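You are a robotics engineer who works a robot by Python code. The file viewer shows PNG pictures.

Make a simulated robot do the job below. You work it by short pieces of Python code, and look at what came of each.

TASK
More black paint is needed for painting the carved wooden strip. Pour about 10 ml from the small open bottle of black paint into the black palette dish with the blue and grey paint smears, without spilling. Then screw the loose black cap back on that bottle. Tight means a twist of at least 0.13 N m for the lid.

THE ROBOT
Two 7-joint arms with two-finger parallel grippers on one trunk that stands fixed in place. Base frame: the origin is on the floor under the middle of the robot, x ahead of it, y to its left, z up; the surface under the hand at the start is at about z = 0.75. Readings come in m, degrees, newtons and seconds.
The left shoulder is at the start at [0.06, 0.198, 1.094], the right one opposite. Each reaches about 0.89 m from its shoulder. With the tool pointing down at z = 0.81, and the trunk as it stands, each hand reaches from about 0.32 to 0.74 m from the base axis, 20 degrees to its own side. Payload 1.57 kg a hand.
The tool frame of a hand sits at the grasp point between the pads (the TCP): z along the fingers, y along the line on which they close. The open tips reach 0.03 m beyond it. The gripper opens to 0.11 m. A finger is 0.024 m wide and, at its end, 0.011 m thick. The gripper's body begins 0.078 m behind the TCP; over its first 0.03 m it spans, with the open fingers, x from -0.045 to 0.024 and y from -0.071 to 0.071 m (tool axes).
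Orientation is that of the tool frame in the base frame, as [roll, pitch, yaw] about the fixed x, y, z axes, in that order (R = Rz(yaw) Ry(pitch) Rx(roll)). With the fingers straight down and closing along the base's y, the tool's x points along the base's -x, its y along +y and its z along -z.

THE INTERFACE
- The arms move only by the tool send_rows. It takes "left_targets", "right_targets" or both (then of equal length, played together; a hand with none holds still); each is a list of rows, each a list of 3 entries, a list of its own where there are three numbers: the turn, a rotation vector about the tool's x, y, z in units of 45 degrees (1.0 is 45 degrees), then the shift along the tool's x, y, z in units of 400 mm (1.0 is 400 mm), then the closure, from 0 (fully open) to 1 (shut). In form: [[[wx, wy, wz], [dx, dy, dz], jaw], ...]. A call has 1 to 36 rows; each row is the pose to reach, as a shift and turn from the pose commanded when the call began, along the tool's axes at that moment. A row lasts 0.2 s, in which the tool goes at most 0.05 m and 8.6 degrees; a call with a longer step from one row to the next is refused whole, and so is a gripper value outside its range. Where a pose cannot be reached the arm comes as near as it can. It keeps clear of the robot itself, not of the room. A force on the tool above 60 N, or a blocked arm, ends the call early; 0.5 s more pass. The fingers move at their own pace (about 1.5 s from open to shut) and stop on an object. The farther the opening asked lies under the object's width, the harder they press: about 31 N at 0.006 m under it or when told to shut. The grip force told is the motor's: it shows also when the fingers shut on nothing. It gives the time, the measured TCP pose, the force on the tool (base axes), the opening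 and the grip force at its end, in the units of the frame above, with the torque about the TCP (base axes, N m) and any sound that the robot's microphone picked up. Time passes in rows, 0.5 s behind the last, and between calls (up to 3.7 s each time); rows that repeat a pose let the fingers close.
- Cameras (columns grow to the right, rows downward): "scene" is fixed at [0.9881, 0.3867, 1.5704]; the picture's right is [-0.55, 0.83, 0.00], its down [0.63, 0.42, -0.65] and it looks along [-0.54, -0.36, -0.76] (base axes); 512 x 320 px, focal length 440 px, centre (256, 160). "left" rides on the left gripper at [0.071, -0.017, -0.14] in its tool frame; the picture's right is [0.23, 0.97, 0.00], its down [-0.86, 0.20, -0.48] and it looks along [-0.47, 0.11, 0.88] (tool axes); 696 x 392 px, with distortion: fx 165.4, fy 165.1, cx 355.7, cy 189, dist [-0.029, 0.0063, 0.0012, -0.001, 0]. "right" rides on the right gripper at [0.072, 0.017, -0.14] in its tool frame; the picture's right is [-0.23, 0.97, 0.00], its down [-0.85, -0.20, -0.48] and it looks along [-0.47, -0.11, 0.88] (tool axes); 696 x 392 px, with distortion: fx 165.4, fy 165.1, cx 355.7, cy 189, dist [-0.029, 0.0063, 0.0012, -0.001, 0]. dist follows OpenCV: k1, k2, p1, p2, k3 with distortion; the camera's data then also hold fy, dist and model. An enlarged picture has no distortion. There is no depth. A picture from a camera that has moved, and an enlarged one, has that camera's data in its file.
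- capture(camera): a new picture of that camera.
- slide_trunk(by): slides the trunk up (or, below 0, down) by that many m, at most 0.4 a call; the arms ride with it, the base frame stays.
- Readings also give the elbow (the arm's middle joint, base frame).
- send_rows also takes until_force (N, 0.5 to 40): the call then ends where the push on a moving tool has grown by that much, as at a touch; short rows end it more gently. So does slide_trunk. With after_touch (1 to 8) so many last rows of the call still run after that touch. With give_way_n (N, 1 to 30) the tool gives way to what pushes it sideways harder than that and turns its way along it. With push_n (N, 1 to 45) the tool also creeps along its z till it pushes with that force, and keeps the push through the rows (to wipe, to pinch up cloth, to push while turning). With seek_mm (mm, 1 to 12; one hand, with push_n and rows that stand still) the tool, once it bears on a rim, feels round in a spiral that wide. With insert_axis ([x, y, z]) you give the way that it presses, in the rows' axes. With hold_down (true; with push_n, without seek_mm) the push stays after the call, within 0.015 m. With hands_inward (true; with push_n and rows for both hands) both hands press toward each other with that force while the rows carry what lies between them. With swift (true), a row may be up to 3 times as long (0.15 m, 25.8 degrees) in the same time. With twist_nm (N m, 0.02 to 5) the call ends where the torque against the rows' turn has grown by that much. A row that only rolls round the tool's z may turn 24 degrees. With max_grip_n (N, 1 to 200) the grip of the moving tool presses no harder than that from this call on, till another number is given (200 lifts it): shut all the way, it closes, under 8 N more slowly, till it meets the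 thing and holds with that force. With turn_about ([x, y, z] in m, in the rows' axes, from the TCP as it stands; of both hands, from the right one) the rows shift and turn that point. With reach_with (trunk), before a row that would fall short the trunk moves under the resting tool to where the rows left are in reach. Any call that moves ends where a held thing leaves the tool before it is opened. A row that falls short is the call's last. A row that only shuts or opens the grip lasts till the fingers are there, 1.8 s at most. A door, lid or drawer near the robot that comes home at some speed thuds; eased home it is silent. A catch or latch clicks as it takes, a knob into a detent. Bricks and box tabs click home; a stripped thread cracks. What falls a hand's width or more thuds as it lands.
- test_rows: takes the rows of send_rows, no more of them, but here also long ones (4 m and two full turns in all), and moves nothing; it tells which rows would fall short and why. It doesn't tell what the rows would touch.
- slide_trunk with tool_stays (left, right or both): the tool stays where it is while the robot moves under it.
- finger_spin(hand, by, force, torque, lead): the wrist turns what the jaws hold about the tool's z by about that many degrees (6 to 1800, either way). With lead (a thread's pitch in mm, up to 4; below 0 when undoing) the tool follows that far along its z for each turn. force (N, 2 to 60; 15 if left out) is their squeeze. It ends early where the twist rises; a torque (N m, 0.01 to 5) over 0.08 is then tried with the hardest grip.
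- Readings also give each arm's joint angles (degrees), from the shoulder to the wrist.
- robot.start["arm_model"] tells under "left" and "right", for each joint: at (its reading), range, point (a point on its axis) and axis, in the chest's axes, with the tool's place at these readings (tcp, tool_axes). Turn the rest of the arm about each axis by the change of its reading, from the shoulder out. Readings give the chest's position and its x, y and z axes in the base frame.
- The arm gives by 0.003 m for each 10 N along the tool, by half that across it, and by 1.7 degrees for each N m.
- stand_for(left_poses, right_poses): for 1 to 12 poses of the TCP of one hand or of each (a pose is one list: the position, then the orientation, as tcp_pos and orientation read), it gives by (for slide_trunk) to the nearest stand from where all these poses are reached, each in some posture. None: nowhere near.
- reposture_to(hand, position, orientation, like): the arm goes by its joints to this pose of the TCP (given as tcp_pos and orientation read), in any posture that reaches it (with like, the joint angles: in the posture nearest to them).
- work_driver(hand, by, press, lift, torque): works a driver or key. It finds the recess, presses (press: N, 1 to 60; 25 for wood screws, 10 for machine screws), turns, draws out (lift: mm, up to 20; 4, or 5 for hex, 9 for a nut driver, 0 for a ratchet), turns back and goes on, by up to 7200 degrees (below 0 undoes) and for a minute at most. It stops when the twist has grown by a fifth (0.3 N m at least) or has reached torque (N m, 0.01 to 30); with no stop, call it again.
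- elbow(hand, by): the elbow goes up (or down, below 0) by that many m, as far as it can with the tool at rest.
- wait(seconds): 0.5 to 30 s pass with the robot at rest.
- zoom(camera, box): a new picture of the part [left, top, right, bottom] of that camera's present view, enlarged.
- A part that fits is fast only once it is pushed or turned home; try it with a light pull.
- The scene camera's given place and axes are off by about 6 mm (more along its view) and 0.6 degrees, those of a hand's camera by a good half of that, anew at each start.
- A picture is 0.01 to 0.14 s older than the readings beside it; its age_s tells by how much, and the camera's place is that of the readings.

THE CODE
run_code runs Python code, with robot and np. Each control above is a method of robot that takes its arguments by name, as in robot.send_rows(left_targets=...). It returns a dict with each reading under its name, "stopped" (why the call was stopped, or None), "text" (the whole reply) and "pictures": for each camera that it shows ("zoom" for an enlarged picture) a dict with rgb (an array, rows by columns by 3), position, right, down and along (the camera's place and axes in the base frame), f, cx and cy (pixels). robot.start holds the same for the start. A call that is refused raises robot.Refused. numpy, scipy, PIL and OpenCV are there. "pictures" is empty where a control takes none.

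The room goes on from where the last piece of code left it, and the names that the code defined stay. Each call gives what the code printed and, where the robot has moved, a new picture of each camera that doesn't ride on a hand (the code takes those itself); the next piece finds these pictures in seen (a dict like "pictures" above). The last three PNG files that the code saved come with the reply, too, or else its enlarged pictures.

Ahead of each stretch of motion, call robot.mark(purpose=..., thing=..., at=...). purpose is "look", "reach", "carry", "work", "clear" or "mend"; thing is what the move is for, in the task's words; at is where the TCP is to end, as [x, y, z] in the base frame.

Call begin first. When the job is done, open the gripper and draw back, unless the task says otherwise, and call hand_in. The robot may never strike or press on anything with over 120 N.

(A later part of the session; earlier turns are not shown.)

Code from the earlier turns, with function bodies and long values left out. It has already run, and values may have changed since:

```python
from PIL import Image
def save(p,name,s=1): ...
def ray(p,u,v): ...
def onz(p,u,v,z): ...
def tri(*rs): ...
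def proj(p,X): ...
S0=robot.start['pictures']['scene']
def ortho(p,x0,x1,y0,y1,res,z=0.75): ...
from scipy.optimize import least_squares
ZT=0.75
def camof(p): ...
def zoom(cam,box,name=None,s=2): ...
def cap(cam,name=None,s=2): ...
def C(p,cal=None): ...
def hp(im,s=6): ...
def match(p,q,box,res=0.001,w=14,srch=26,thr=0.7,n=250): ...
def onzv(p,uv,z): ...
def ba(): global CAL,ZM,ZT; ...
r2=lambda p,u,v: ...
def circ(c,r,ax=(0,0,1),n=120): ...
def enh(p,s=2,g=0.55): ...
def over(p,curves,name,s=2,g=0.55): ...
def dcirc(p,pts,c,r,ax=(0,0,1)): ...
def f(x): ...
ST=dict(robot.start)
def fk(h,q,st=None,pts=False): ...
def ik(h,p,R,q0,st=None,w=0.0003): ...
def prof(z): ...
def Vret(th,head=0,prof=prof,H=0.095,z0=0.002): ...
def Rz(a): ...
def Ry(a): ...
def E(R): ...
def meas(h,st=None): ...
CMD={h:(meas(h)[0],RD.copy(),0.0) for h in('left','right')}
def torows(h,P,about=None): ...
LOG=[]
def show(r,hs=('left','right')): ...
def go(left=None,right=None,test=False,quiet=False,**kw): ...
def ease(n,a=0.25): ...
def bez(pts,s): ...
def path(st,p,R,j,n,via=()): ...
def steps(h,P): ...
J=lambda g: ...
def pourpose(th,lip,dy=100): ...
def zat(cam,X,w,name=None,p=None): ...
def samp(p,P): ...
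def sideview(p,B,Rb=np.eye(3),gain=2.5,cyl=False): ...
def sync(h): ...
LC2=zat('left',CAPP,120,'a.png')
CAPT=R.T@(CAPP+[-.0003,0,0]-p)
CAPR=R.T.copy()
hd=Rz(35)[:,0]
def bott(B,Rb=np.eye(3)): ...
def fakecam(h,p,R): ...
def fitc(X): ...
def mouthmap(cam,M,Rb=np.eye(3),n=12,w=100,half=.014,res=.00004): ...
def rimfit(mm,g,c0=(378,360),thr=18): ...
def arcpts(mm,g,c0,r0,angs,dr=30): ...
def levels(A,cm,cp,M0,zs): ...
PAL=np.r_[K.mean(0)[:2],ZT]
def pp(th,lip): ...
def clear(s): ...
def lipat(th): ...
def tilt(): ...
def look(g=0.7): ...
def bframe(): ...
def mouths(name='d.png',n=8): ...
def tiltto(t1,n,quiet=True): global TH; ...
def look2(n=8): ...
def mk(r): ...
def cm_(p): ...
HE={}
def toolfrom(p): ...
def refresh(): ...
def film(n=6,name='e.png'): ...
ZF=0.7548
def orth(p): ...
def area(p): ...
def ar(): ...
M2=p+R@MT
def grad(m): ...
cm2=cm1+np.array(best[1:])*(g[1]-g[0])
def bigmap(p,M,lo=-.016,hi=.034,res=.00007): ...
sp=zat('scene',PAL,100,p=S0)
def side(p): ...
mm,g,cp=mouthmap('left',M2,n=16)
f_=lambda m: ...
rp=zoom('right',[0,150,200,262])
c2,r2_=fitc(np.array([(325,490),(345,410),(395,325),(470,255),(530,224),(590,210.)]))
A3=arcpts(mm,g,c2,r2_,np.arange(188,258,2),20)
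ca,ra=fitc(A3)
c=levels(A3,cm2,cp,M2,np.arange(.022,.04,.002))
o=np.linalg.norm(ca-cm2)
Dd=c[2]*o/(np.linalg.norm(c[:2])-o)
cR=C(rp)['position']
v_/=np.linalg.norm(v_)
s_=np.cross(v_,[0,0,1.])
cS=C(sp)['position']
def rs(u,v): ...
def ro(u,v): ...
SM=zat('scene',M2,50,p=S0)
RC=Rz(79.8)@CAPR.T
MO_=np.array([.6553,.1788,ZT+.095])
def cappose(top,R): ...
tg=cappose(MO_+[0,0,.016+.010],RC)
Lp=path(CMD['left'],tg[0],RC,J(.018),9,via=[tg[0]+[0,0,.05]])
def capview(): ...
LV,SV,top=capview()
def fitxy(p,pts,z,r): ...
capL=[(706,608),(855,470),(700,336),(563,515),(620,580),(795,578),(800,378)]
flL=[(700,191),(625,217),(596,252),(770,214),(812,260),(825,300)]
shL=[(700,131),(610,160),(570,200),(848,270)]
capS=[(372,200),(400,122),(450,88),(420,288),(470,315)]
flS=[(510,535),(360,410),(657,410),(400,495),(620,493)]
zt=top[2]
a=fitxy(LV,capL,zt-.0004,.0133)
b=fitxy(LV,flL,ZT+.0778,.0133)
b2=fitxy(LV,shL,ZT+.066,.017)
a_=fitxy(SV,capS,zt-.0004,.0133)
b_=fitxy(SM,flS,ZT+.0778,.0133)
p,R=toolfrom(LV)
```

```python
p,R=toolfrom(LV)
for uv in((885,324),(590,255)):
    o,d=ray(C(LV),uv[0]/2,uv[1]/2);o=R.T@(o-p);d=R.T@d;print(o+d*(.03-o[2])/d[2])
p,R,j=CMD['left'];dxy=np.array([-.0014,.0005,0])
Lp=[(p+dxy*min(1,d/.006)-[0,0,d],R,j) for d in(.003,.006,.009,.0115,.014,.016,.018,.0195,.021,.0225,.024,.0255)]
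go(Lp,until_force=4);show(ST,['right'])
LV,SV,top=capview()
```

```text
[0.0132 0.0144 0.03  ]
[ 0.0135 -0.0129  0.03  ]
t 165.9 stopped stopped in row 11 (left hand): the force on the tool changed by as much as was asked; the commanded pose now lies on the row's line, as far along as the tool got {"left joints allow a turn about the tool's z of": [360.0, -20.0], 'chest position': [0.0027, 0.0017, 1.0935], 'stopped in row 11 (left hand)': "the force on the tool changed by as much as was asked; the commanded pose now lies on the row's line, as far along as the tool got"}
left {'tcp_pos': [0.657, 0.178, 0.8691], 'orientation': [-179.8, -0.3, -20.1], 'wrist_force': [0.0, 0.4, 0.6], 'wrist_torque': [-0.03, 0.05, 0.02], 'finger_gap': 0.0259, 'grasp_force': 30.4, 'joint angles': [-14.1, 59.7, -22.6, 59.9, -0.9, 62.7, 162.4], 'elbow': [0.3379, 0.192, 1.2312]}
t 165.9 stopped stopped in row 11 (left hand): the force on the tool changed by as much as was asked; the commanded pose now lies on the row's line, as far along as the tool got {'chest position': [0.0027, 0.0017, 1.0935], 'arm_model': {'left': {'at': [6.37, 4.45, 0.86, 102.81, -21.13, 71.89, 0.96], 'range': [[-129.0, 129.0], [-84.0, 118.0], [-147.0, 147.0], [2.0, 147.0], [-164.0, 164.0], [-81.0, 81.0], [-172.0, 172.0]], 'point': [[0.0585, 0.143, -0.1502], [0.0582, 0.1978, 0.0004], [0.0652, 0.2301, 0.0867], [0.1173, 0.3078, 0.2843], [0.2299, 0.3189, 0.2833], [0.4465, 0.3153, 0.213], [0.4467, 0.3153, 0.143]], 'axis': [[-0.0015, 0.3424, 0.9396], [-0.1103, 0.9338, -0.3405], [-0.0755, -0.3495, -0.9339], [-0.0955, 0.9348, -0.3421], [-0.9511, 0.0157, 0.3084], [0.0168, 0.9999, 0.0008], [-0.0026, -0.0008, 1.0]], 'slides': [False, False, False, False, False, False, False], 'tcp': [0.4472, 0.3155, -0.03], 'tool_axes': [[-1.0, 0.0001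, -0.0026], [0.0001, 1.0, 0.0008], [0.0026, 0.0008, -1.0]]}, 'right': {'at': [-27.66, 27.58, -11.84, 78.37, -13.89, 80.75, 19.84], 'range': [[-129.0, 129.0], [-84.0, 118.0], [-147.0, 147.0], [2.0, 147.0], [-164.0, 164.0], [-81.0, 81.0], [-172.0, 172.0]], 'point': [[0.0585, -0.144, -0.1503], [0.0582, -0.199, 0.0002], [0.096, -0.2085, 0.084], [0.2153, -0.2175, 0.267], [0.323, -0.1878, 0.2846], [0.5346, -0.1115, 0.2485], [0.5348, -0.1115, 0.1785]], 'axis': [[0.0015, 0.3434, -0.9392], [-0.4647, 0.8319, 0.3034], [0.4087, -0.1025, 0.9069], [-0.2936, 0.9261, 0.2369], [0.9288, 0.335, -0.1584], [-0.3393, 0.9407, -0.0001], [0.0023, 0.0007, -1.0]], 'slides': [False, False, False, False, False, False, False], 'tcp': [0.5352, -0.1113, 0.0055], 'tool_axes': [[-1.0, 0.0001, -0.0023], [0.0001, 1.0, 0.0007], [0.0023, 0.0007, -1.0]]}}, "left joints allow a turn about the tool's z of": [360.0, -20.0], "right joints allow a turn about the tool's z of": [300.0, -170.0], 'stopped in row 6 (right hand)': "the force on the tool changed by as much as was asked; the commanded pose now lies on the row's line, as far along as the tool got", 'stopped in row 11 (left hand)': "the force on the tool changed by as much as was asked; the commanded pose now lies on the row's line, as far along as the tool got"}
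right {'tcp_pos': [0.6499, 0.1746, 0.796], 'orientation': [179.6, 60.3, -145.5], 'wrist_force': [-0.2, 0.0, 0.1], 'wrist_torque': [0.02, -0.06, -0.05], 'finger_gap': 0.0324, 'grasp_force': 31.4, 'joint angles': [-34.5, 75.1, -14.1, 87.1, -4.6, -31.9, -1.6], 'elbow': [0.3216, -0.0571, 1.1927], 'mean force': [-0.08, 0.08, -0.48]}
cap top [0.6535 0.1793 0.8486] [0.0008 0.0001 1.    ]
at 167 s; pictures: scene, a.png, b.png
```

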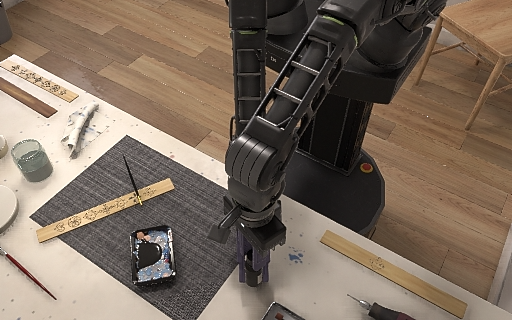

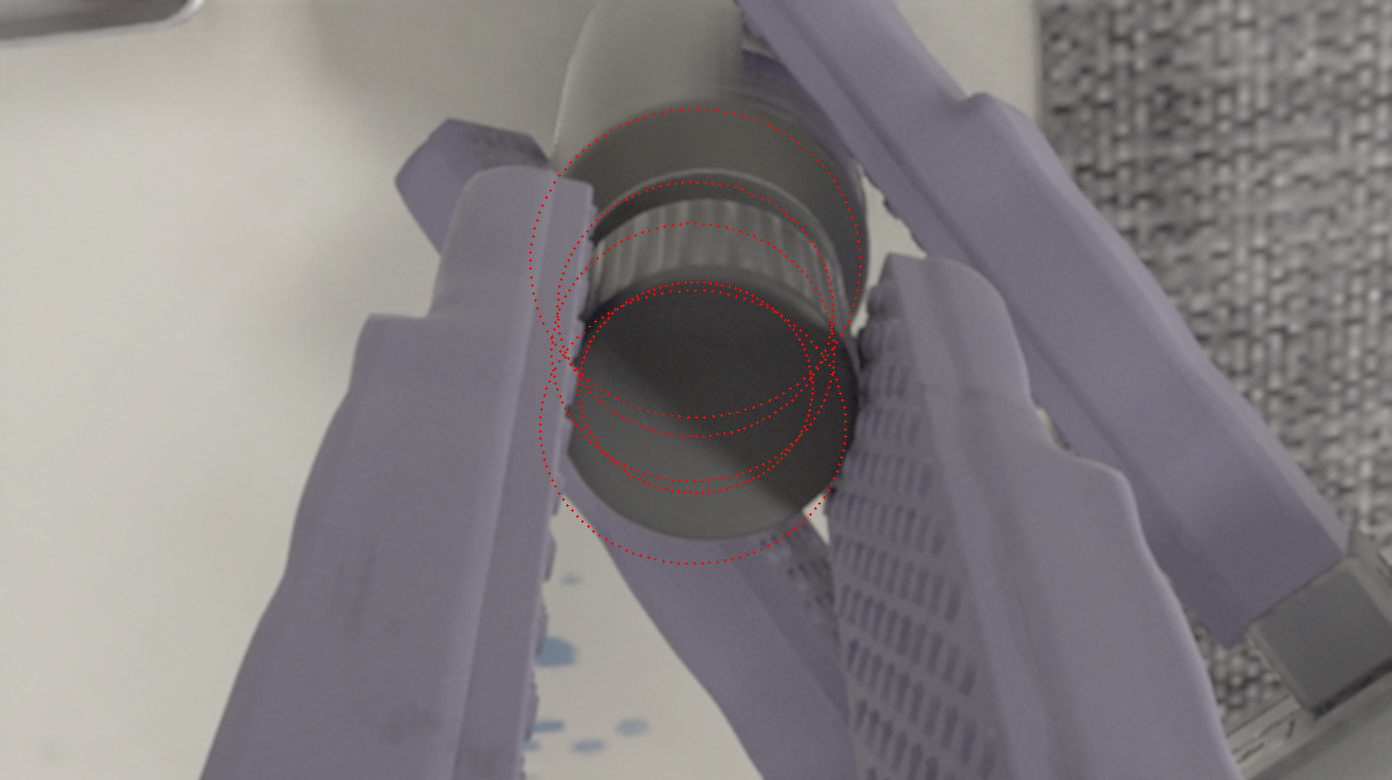

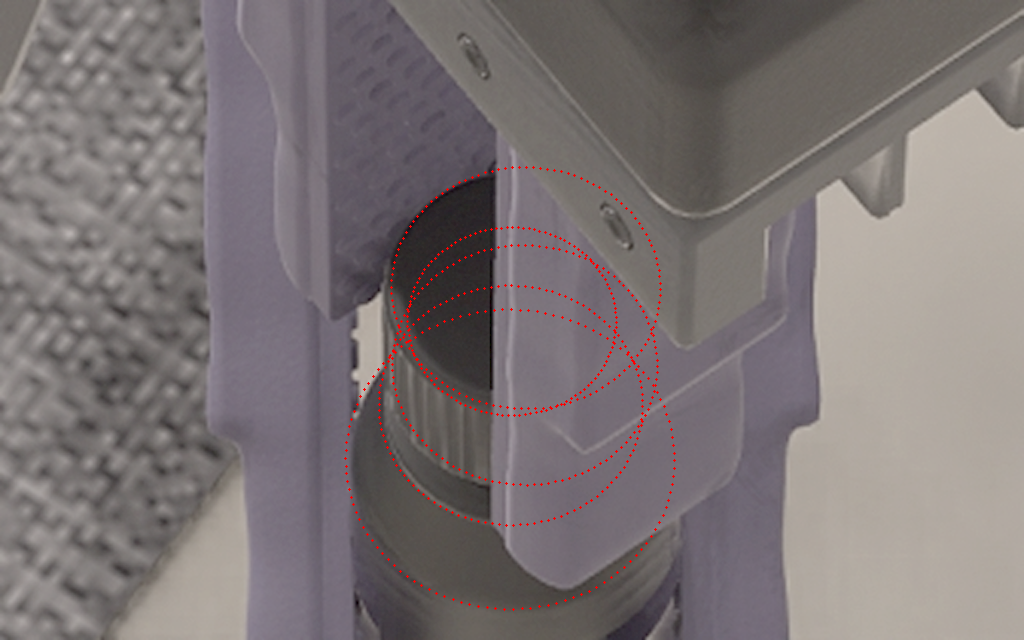

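```python
robot.mark(purpose='work',thing='loose black cap',at=(meas('left')[0]-[0,0,.003]).tolist())
ang=np.r_[4,np.arange(12,12+9*35,9)]
rows=[[[0,0,a/45],[0,0,0],J(.018)] for a in ang.tolist()]
r=robot.send_rows(left_targets=rows,push_n=4,twist_nm=0.1,turn_about=[-.0017,0,.0195]);ST.update(r);LOG.append(r);print(r['text'])
CAPT=np.array([-.0008,.0007,.0195]);LV,SV,top=capview()
```

```text
t: 173.3
left_tcp_pos: [0.6568, 0.1801, 0.8664]
left_orientation: [-180.0, -0.3, 85.6]
left_wrist_force: [-0.6, 0.7, 0.1]
left_wrist_torque: [0.03, 0.09, -0.17]
left_finger_gap: 0.0259
left_grasp_force: 30.5
left_joint angles: [7.3, 59.3, 18.9, 59.9, -39.7, 68.7, -74.7]
left_elbow: [0.3398, 0.2626, 1.2051]
right_tcp_pos: [0.6501, 0.1749, 0.796]
right_orientation: [-180.0, 60.4, -145.1]
right_wrist_force: [-0.6, 0.7, -0.5]
right_wrist_torque: [0.04, 0.01, 0.18]
right_finger_gap: 0.0324
right_grasp_force: 30.9
right_joint angles: [-34.5, 75.2, -14.2, 87.1, -4.6, -32.0, -1.7]
right_elbow: [0.3196, -0.0557, 1.1945]
left joints allow a turn about the tool's z of: [100.0, -280.0]
trunk travel left (down, up): [-0.542, 0.048]
chest position: [0.0027, 0.0019, 1.0935]
chest axes: [[1.0, 0.0, -0.0025], [0.0, 1.0, -0.0008], [0.0025, 0.0008, 1.0]]
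stopped in row 31 (left hand): the torque grew by the amount asked; the commanded pose is now the measured one
cap top [0.6561 0.1807 0.8462] [-0.0045  0.0024  1.    ]
at 174 s; pictures: scene, a.png, b.png
```

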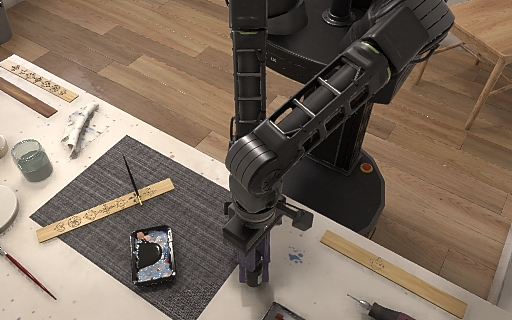

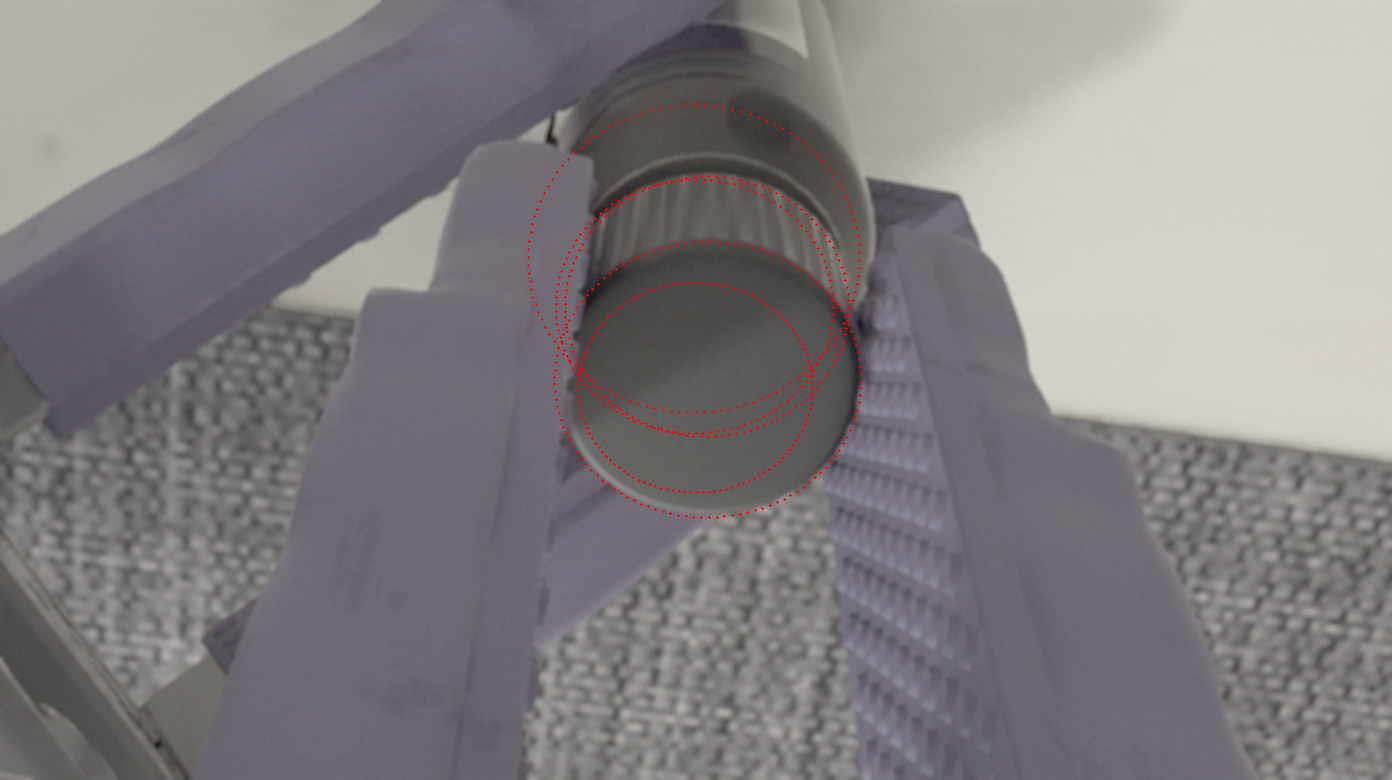

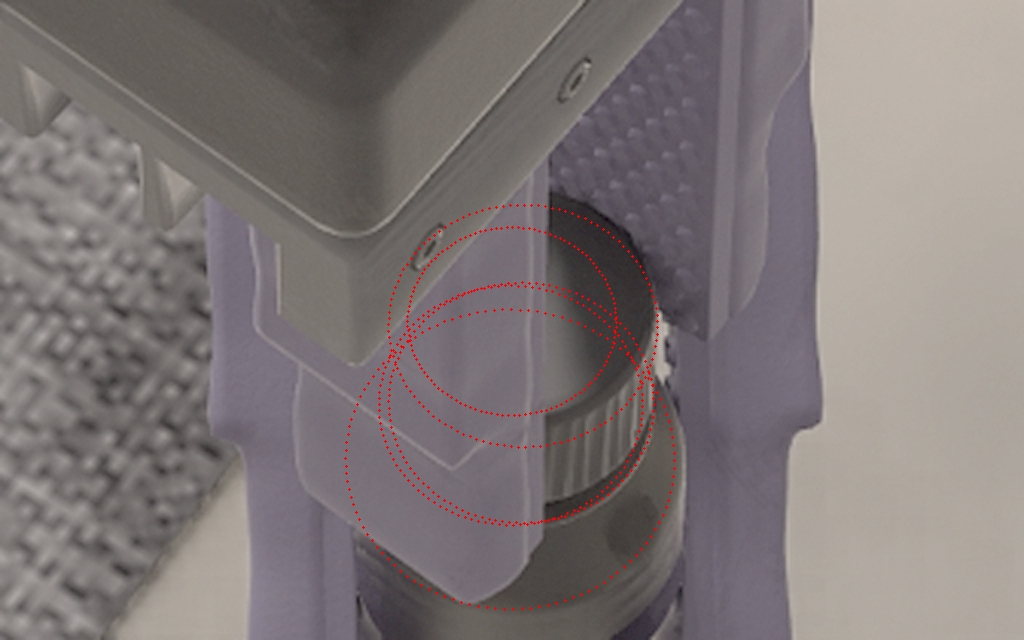

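```python
rows=[[[0,0,a/45],[0,0,0],J(.018)] for a in np.arange(2,21,2).tolist()]
r=robot.send_rows(left_targets=rows,twist_nm=0.06,turn_about=[-.0017,0,.0195]);ST.update(r);LOG.append(r);print(r['text'])
LV,SV,top=capview();zoom('right',[240,115,470,245],'c.png')
```

```text
t: 174.5
left_tcp_pos: [0.6543, 0.1806, 0.865]
left_orientation: [179.7, -0.6, 83.9]
left_wrist_force: [0.8, 1.3, 0.2]
left_wrist_torque: [-0.06, 0.08, -0.13]
left_finger_gap: 0.0259
left_grasp_force: 30.5
left_joint angles: [7.3, 58.8, 18.9, 61.0, -40.2, 68.1, -75.7]
left_elbow: [0.3405, 0.2656, 1.2079]
right_tcp_pos: [0.6494, 0.175, 0.796]
right_orientation: [-180.0, 60.7, -145.5]
right_wrist_force: [-0.7, -0.7, 0.8]
right_wrist_torque: [0.09, -0.11, 0.15]
right_finger_gap: 0.0324
right_grasp_force: 31.0
right_joint angles: [-35.1, 75.4, -14.5, 87.3, -3.4, -32.6, -2.0]
right_elbow: [0.3135, -0.0549, 1.1941]
left joints allow a turn about the tool's z of: [100.0, -280.0]
trunk travel left (down, up): [-0.542, 0.048]
chest position: [0.0028, 0.0019, 1.0935]
chest axes: [[1.0, 0.0, -0.0025], [0.0, 1.0, -0.0008], [0.0025, 0.0008, 1.0]]
stopped in row 3 (left hand): the torque grew by the amount asked; the commanded pose is now the measured one
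cap top [0.6553 0.1796 0.8466] [-0.0086 -0.003   1.    ]
at 175 s; pictures: scene, a.png, b.png, c.png
```

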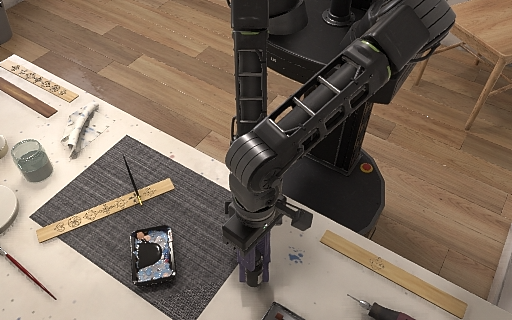

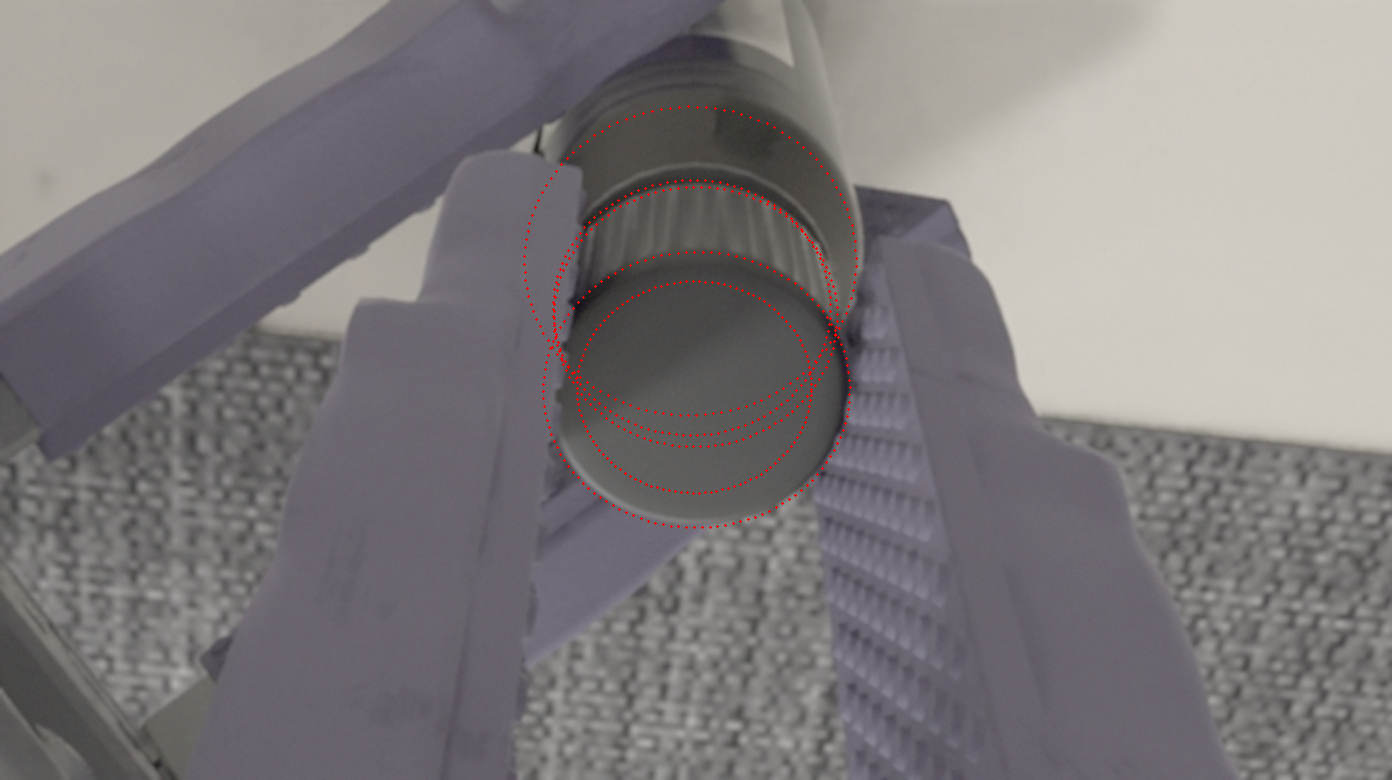

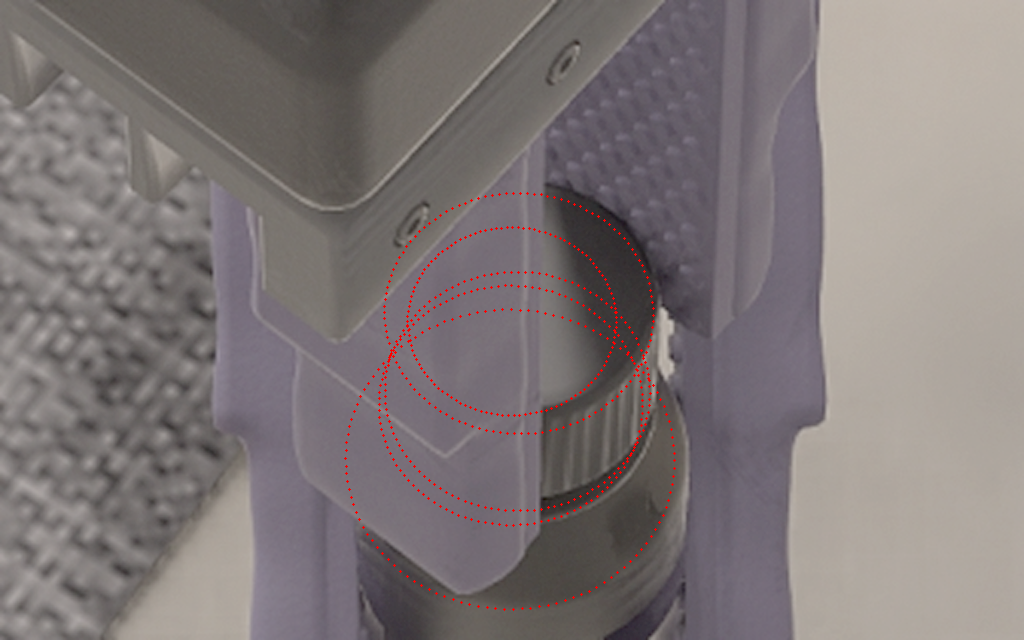

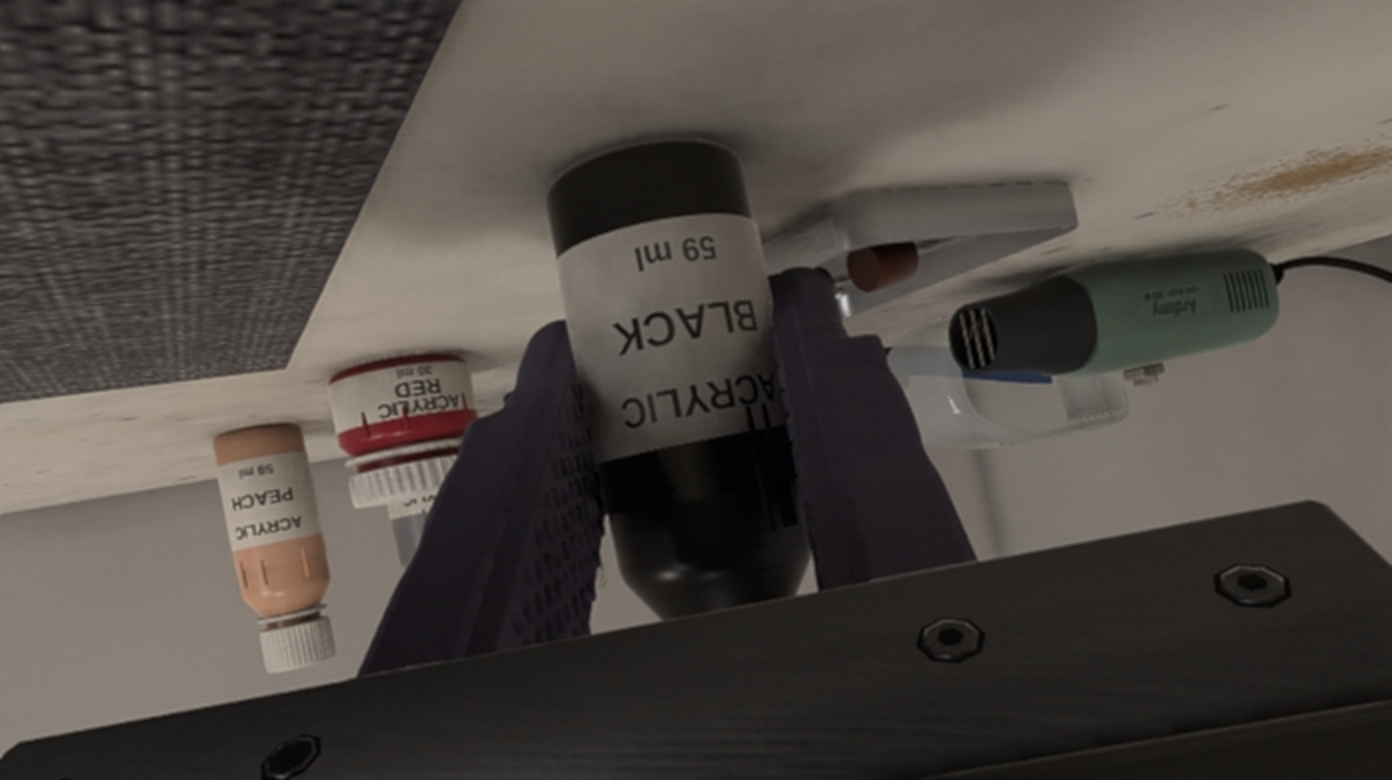

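```python
CMD['left']=(*meas('left',LOG[-1]),J(.018));CMD['right']=(*meas('right',LOG[-1]),J(.02))
pl,Rl,_=CMD['left'];pr,Rr,_=CMD['right']
le=np.array([.60,.29,1.0]);re=pr-0.12*hd+[0,0,.08]
Lp=[(pl,Rl,J(.044))]*4+path((pl,Rl,J(.044)),le,Rl,J(.044),12,via=[pl+[0,0,.09],pl+[0,0,.13]])
Lp=[(p,R,j if i<9 else J(.044+.066*min(1,(i-8)/7))) for i,(p,R,j) in enumerate(Lp)]
Rp=[(pr,Rr,J(.02))]*2+[(pr,Rr,J(.06))]*4+path((pr,Rr,J(.06)),re,Rr,J(.11),12,via=[pr-0.07*hd+[0,0,.015]])
Lp+=[Lp[-1]]*(len(Rp)-len(Lp));print(steps('left',Lp),steps('right',Rp))
robot.mark(purpose='clear',thing='small bottle of black paint',at=re.tolist())
go(Lp,Rp)
for i in range(4):cap('right')
RF=zat('right',MO_-[0,0,.045],120)
Image.fromarray(enh(RF,2,.6)[::-1,::-1]).save('a.png')
zoom('scene',[110,200,302,320],'b.png')
SF=cap('scene');Image.fromarray(np.vstack([S0['rgb'],SF['rgb']]).astype('uint8')).resize((1024,1280),Image.LANCZOS).save('c.png')
```

```text
(np.float64(0.0281675174585319), np.float64(0.0)) (np.float64(0.016364093462423936), np.float64(0.0))
t 179.6 stopped None {"left joints allow a turn about the tool's z of": [90.0, -300.0], "right joints allow a turn about the tool's z of": [310.0, -160.0], 'chest position': [0.0022, 0.002, 1.0935]}
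left {'tcp_pos': [0.5998, 0.2894, 1.0007], 'orientation': [179.4, -0.6, 84.3], 'wrist_force': [0.5, 0.1, -0.2], 'wrist_torque': [0.01, -0.01, 0.02], 'finger_gap': 0.1101, 'grasp_force': 0.1, 'joint angles': [16.3, 36.1, 20.7, 71.7, -33.8, 76.2, -86.3], 'elbow': [0.2653, 0.3198, 1.2954]}
right {'tcp_pos': [0.5507, 0.1062, 0.8747], 'orientation': [-179.7, 60.6, -145.3], 'wrist_force': [0.5, -0.5, -0.1], 'wrist_torque': [0.0, 0.01, -0.01], 'finger_gap': 0.1087, 'grasp_force': 0.1, 'joint angles': [-40.1, 51.8, -16.3, 121.6, -3.1, -42.9, -4.6], 'elbow': [0.2666, -0.1031, 1.3018]}
at 180 s; pictures: scene, a.png, b.png, c.png
```

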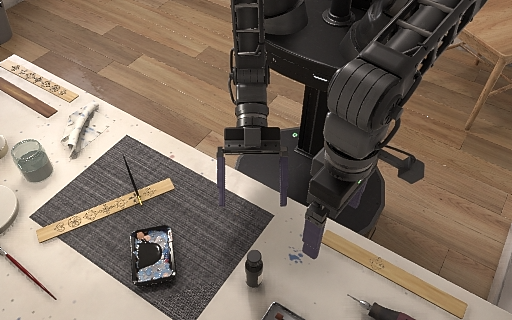

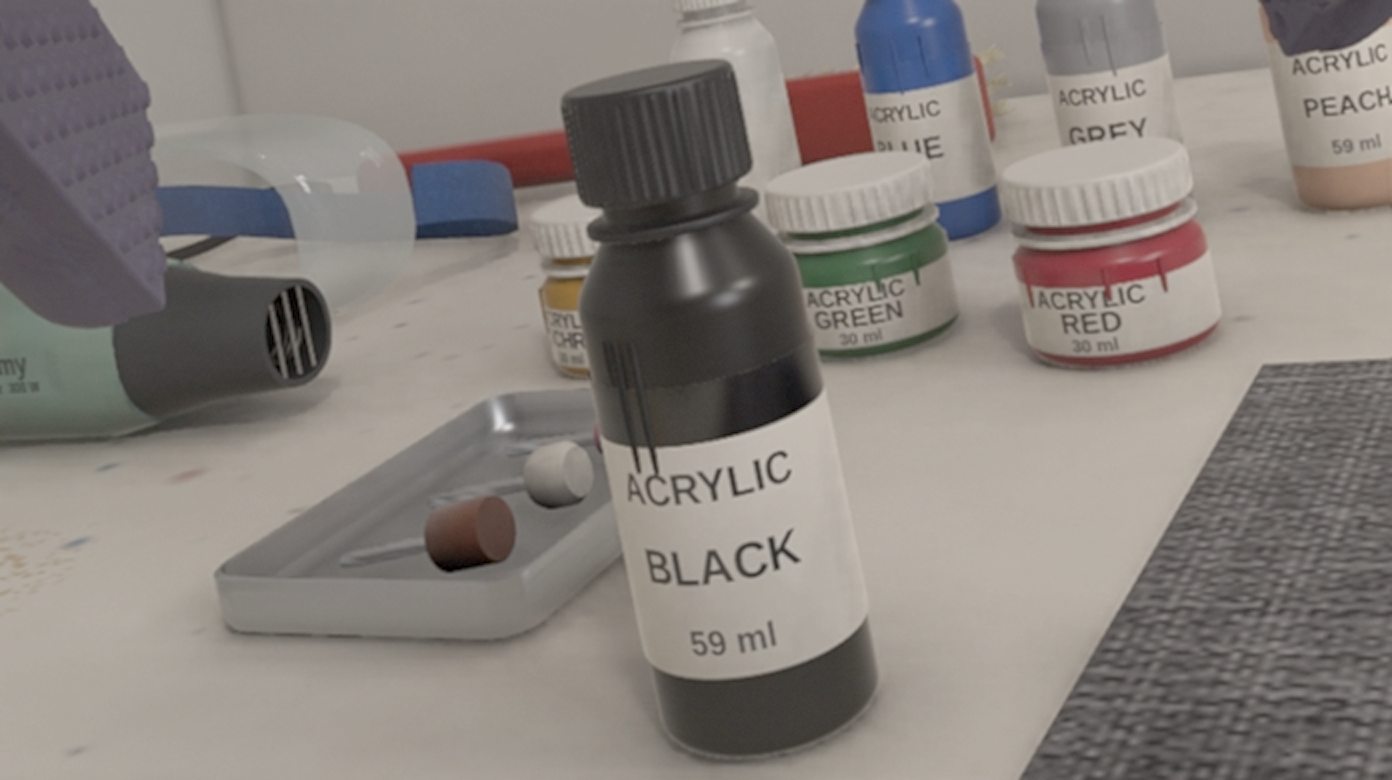

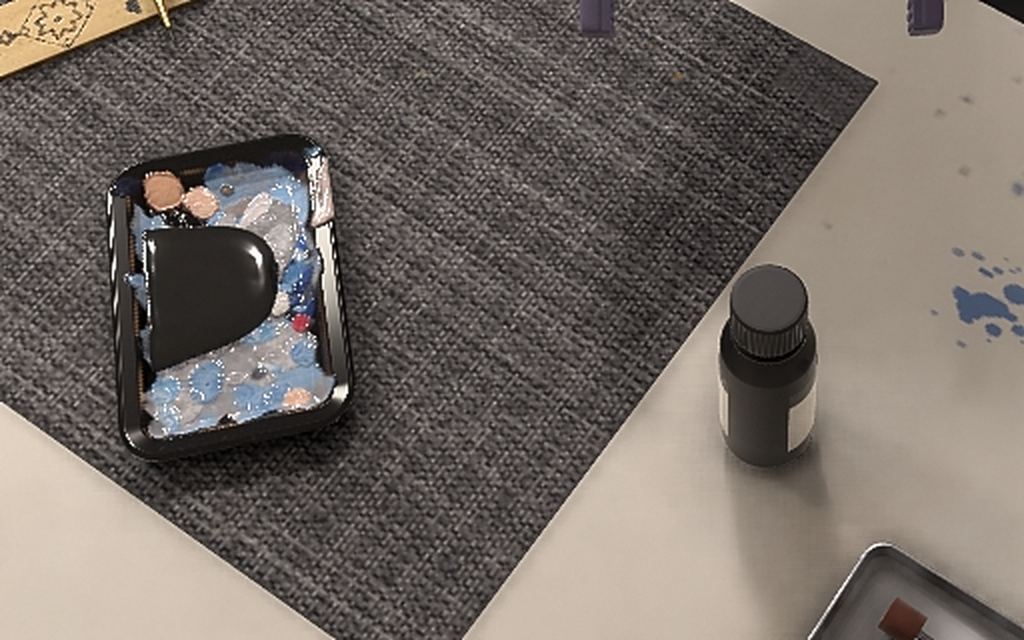

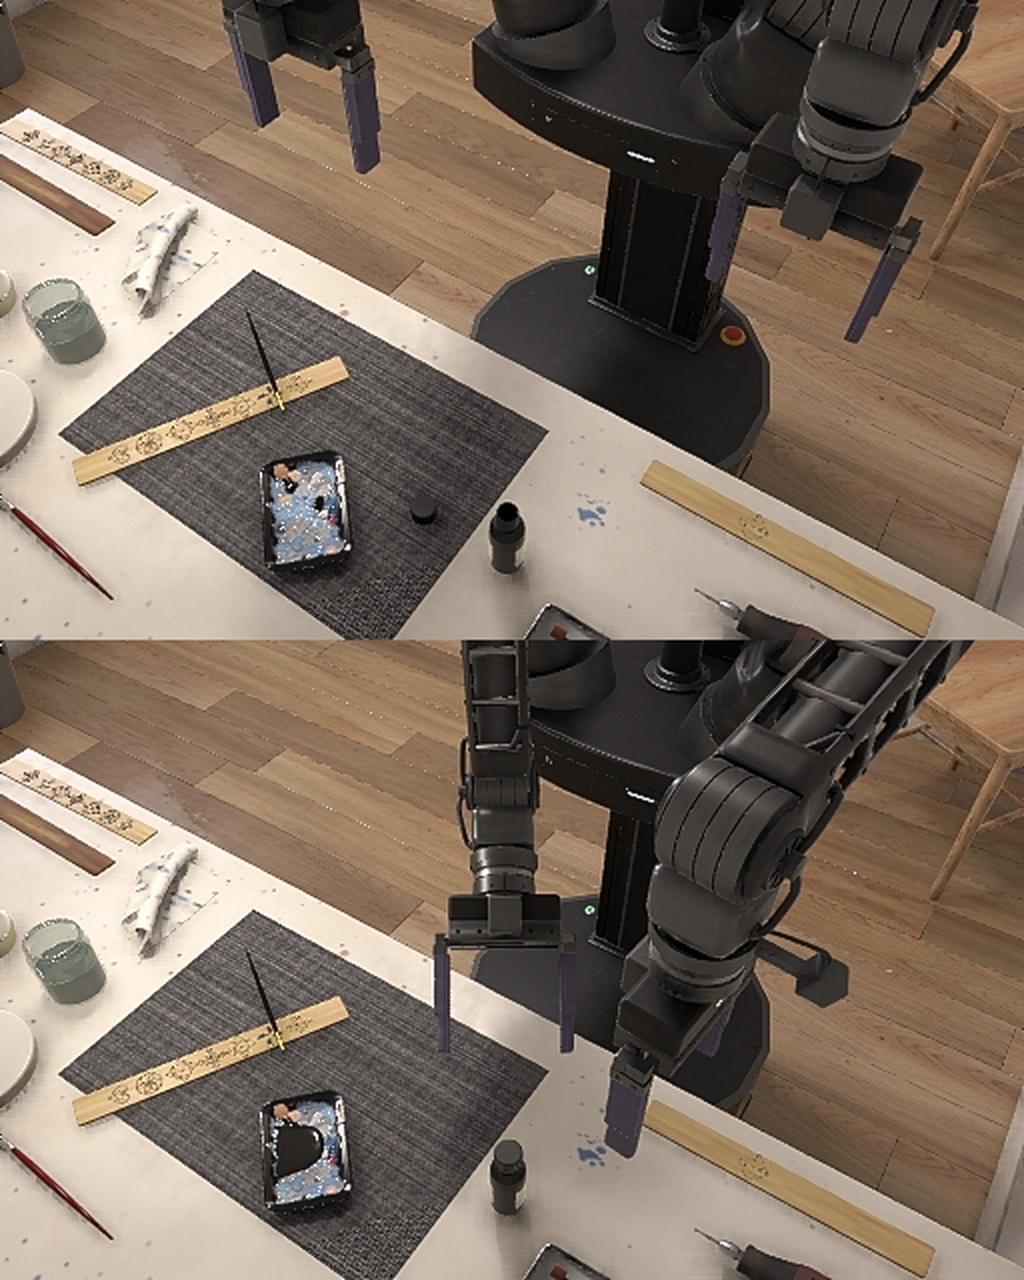

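Request:
hand_in()

```text
Handed in.
```

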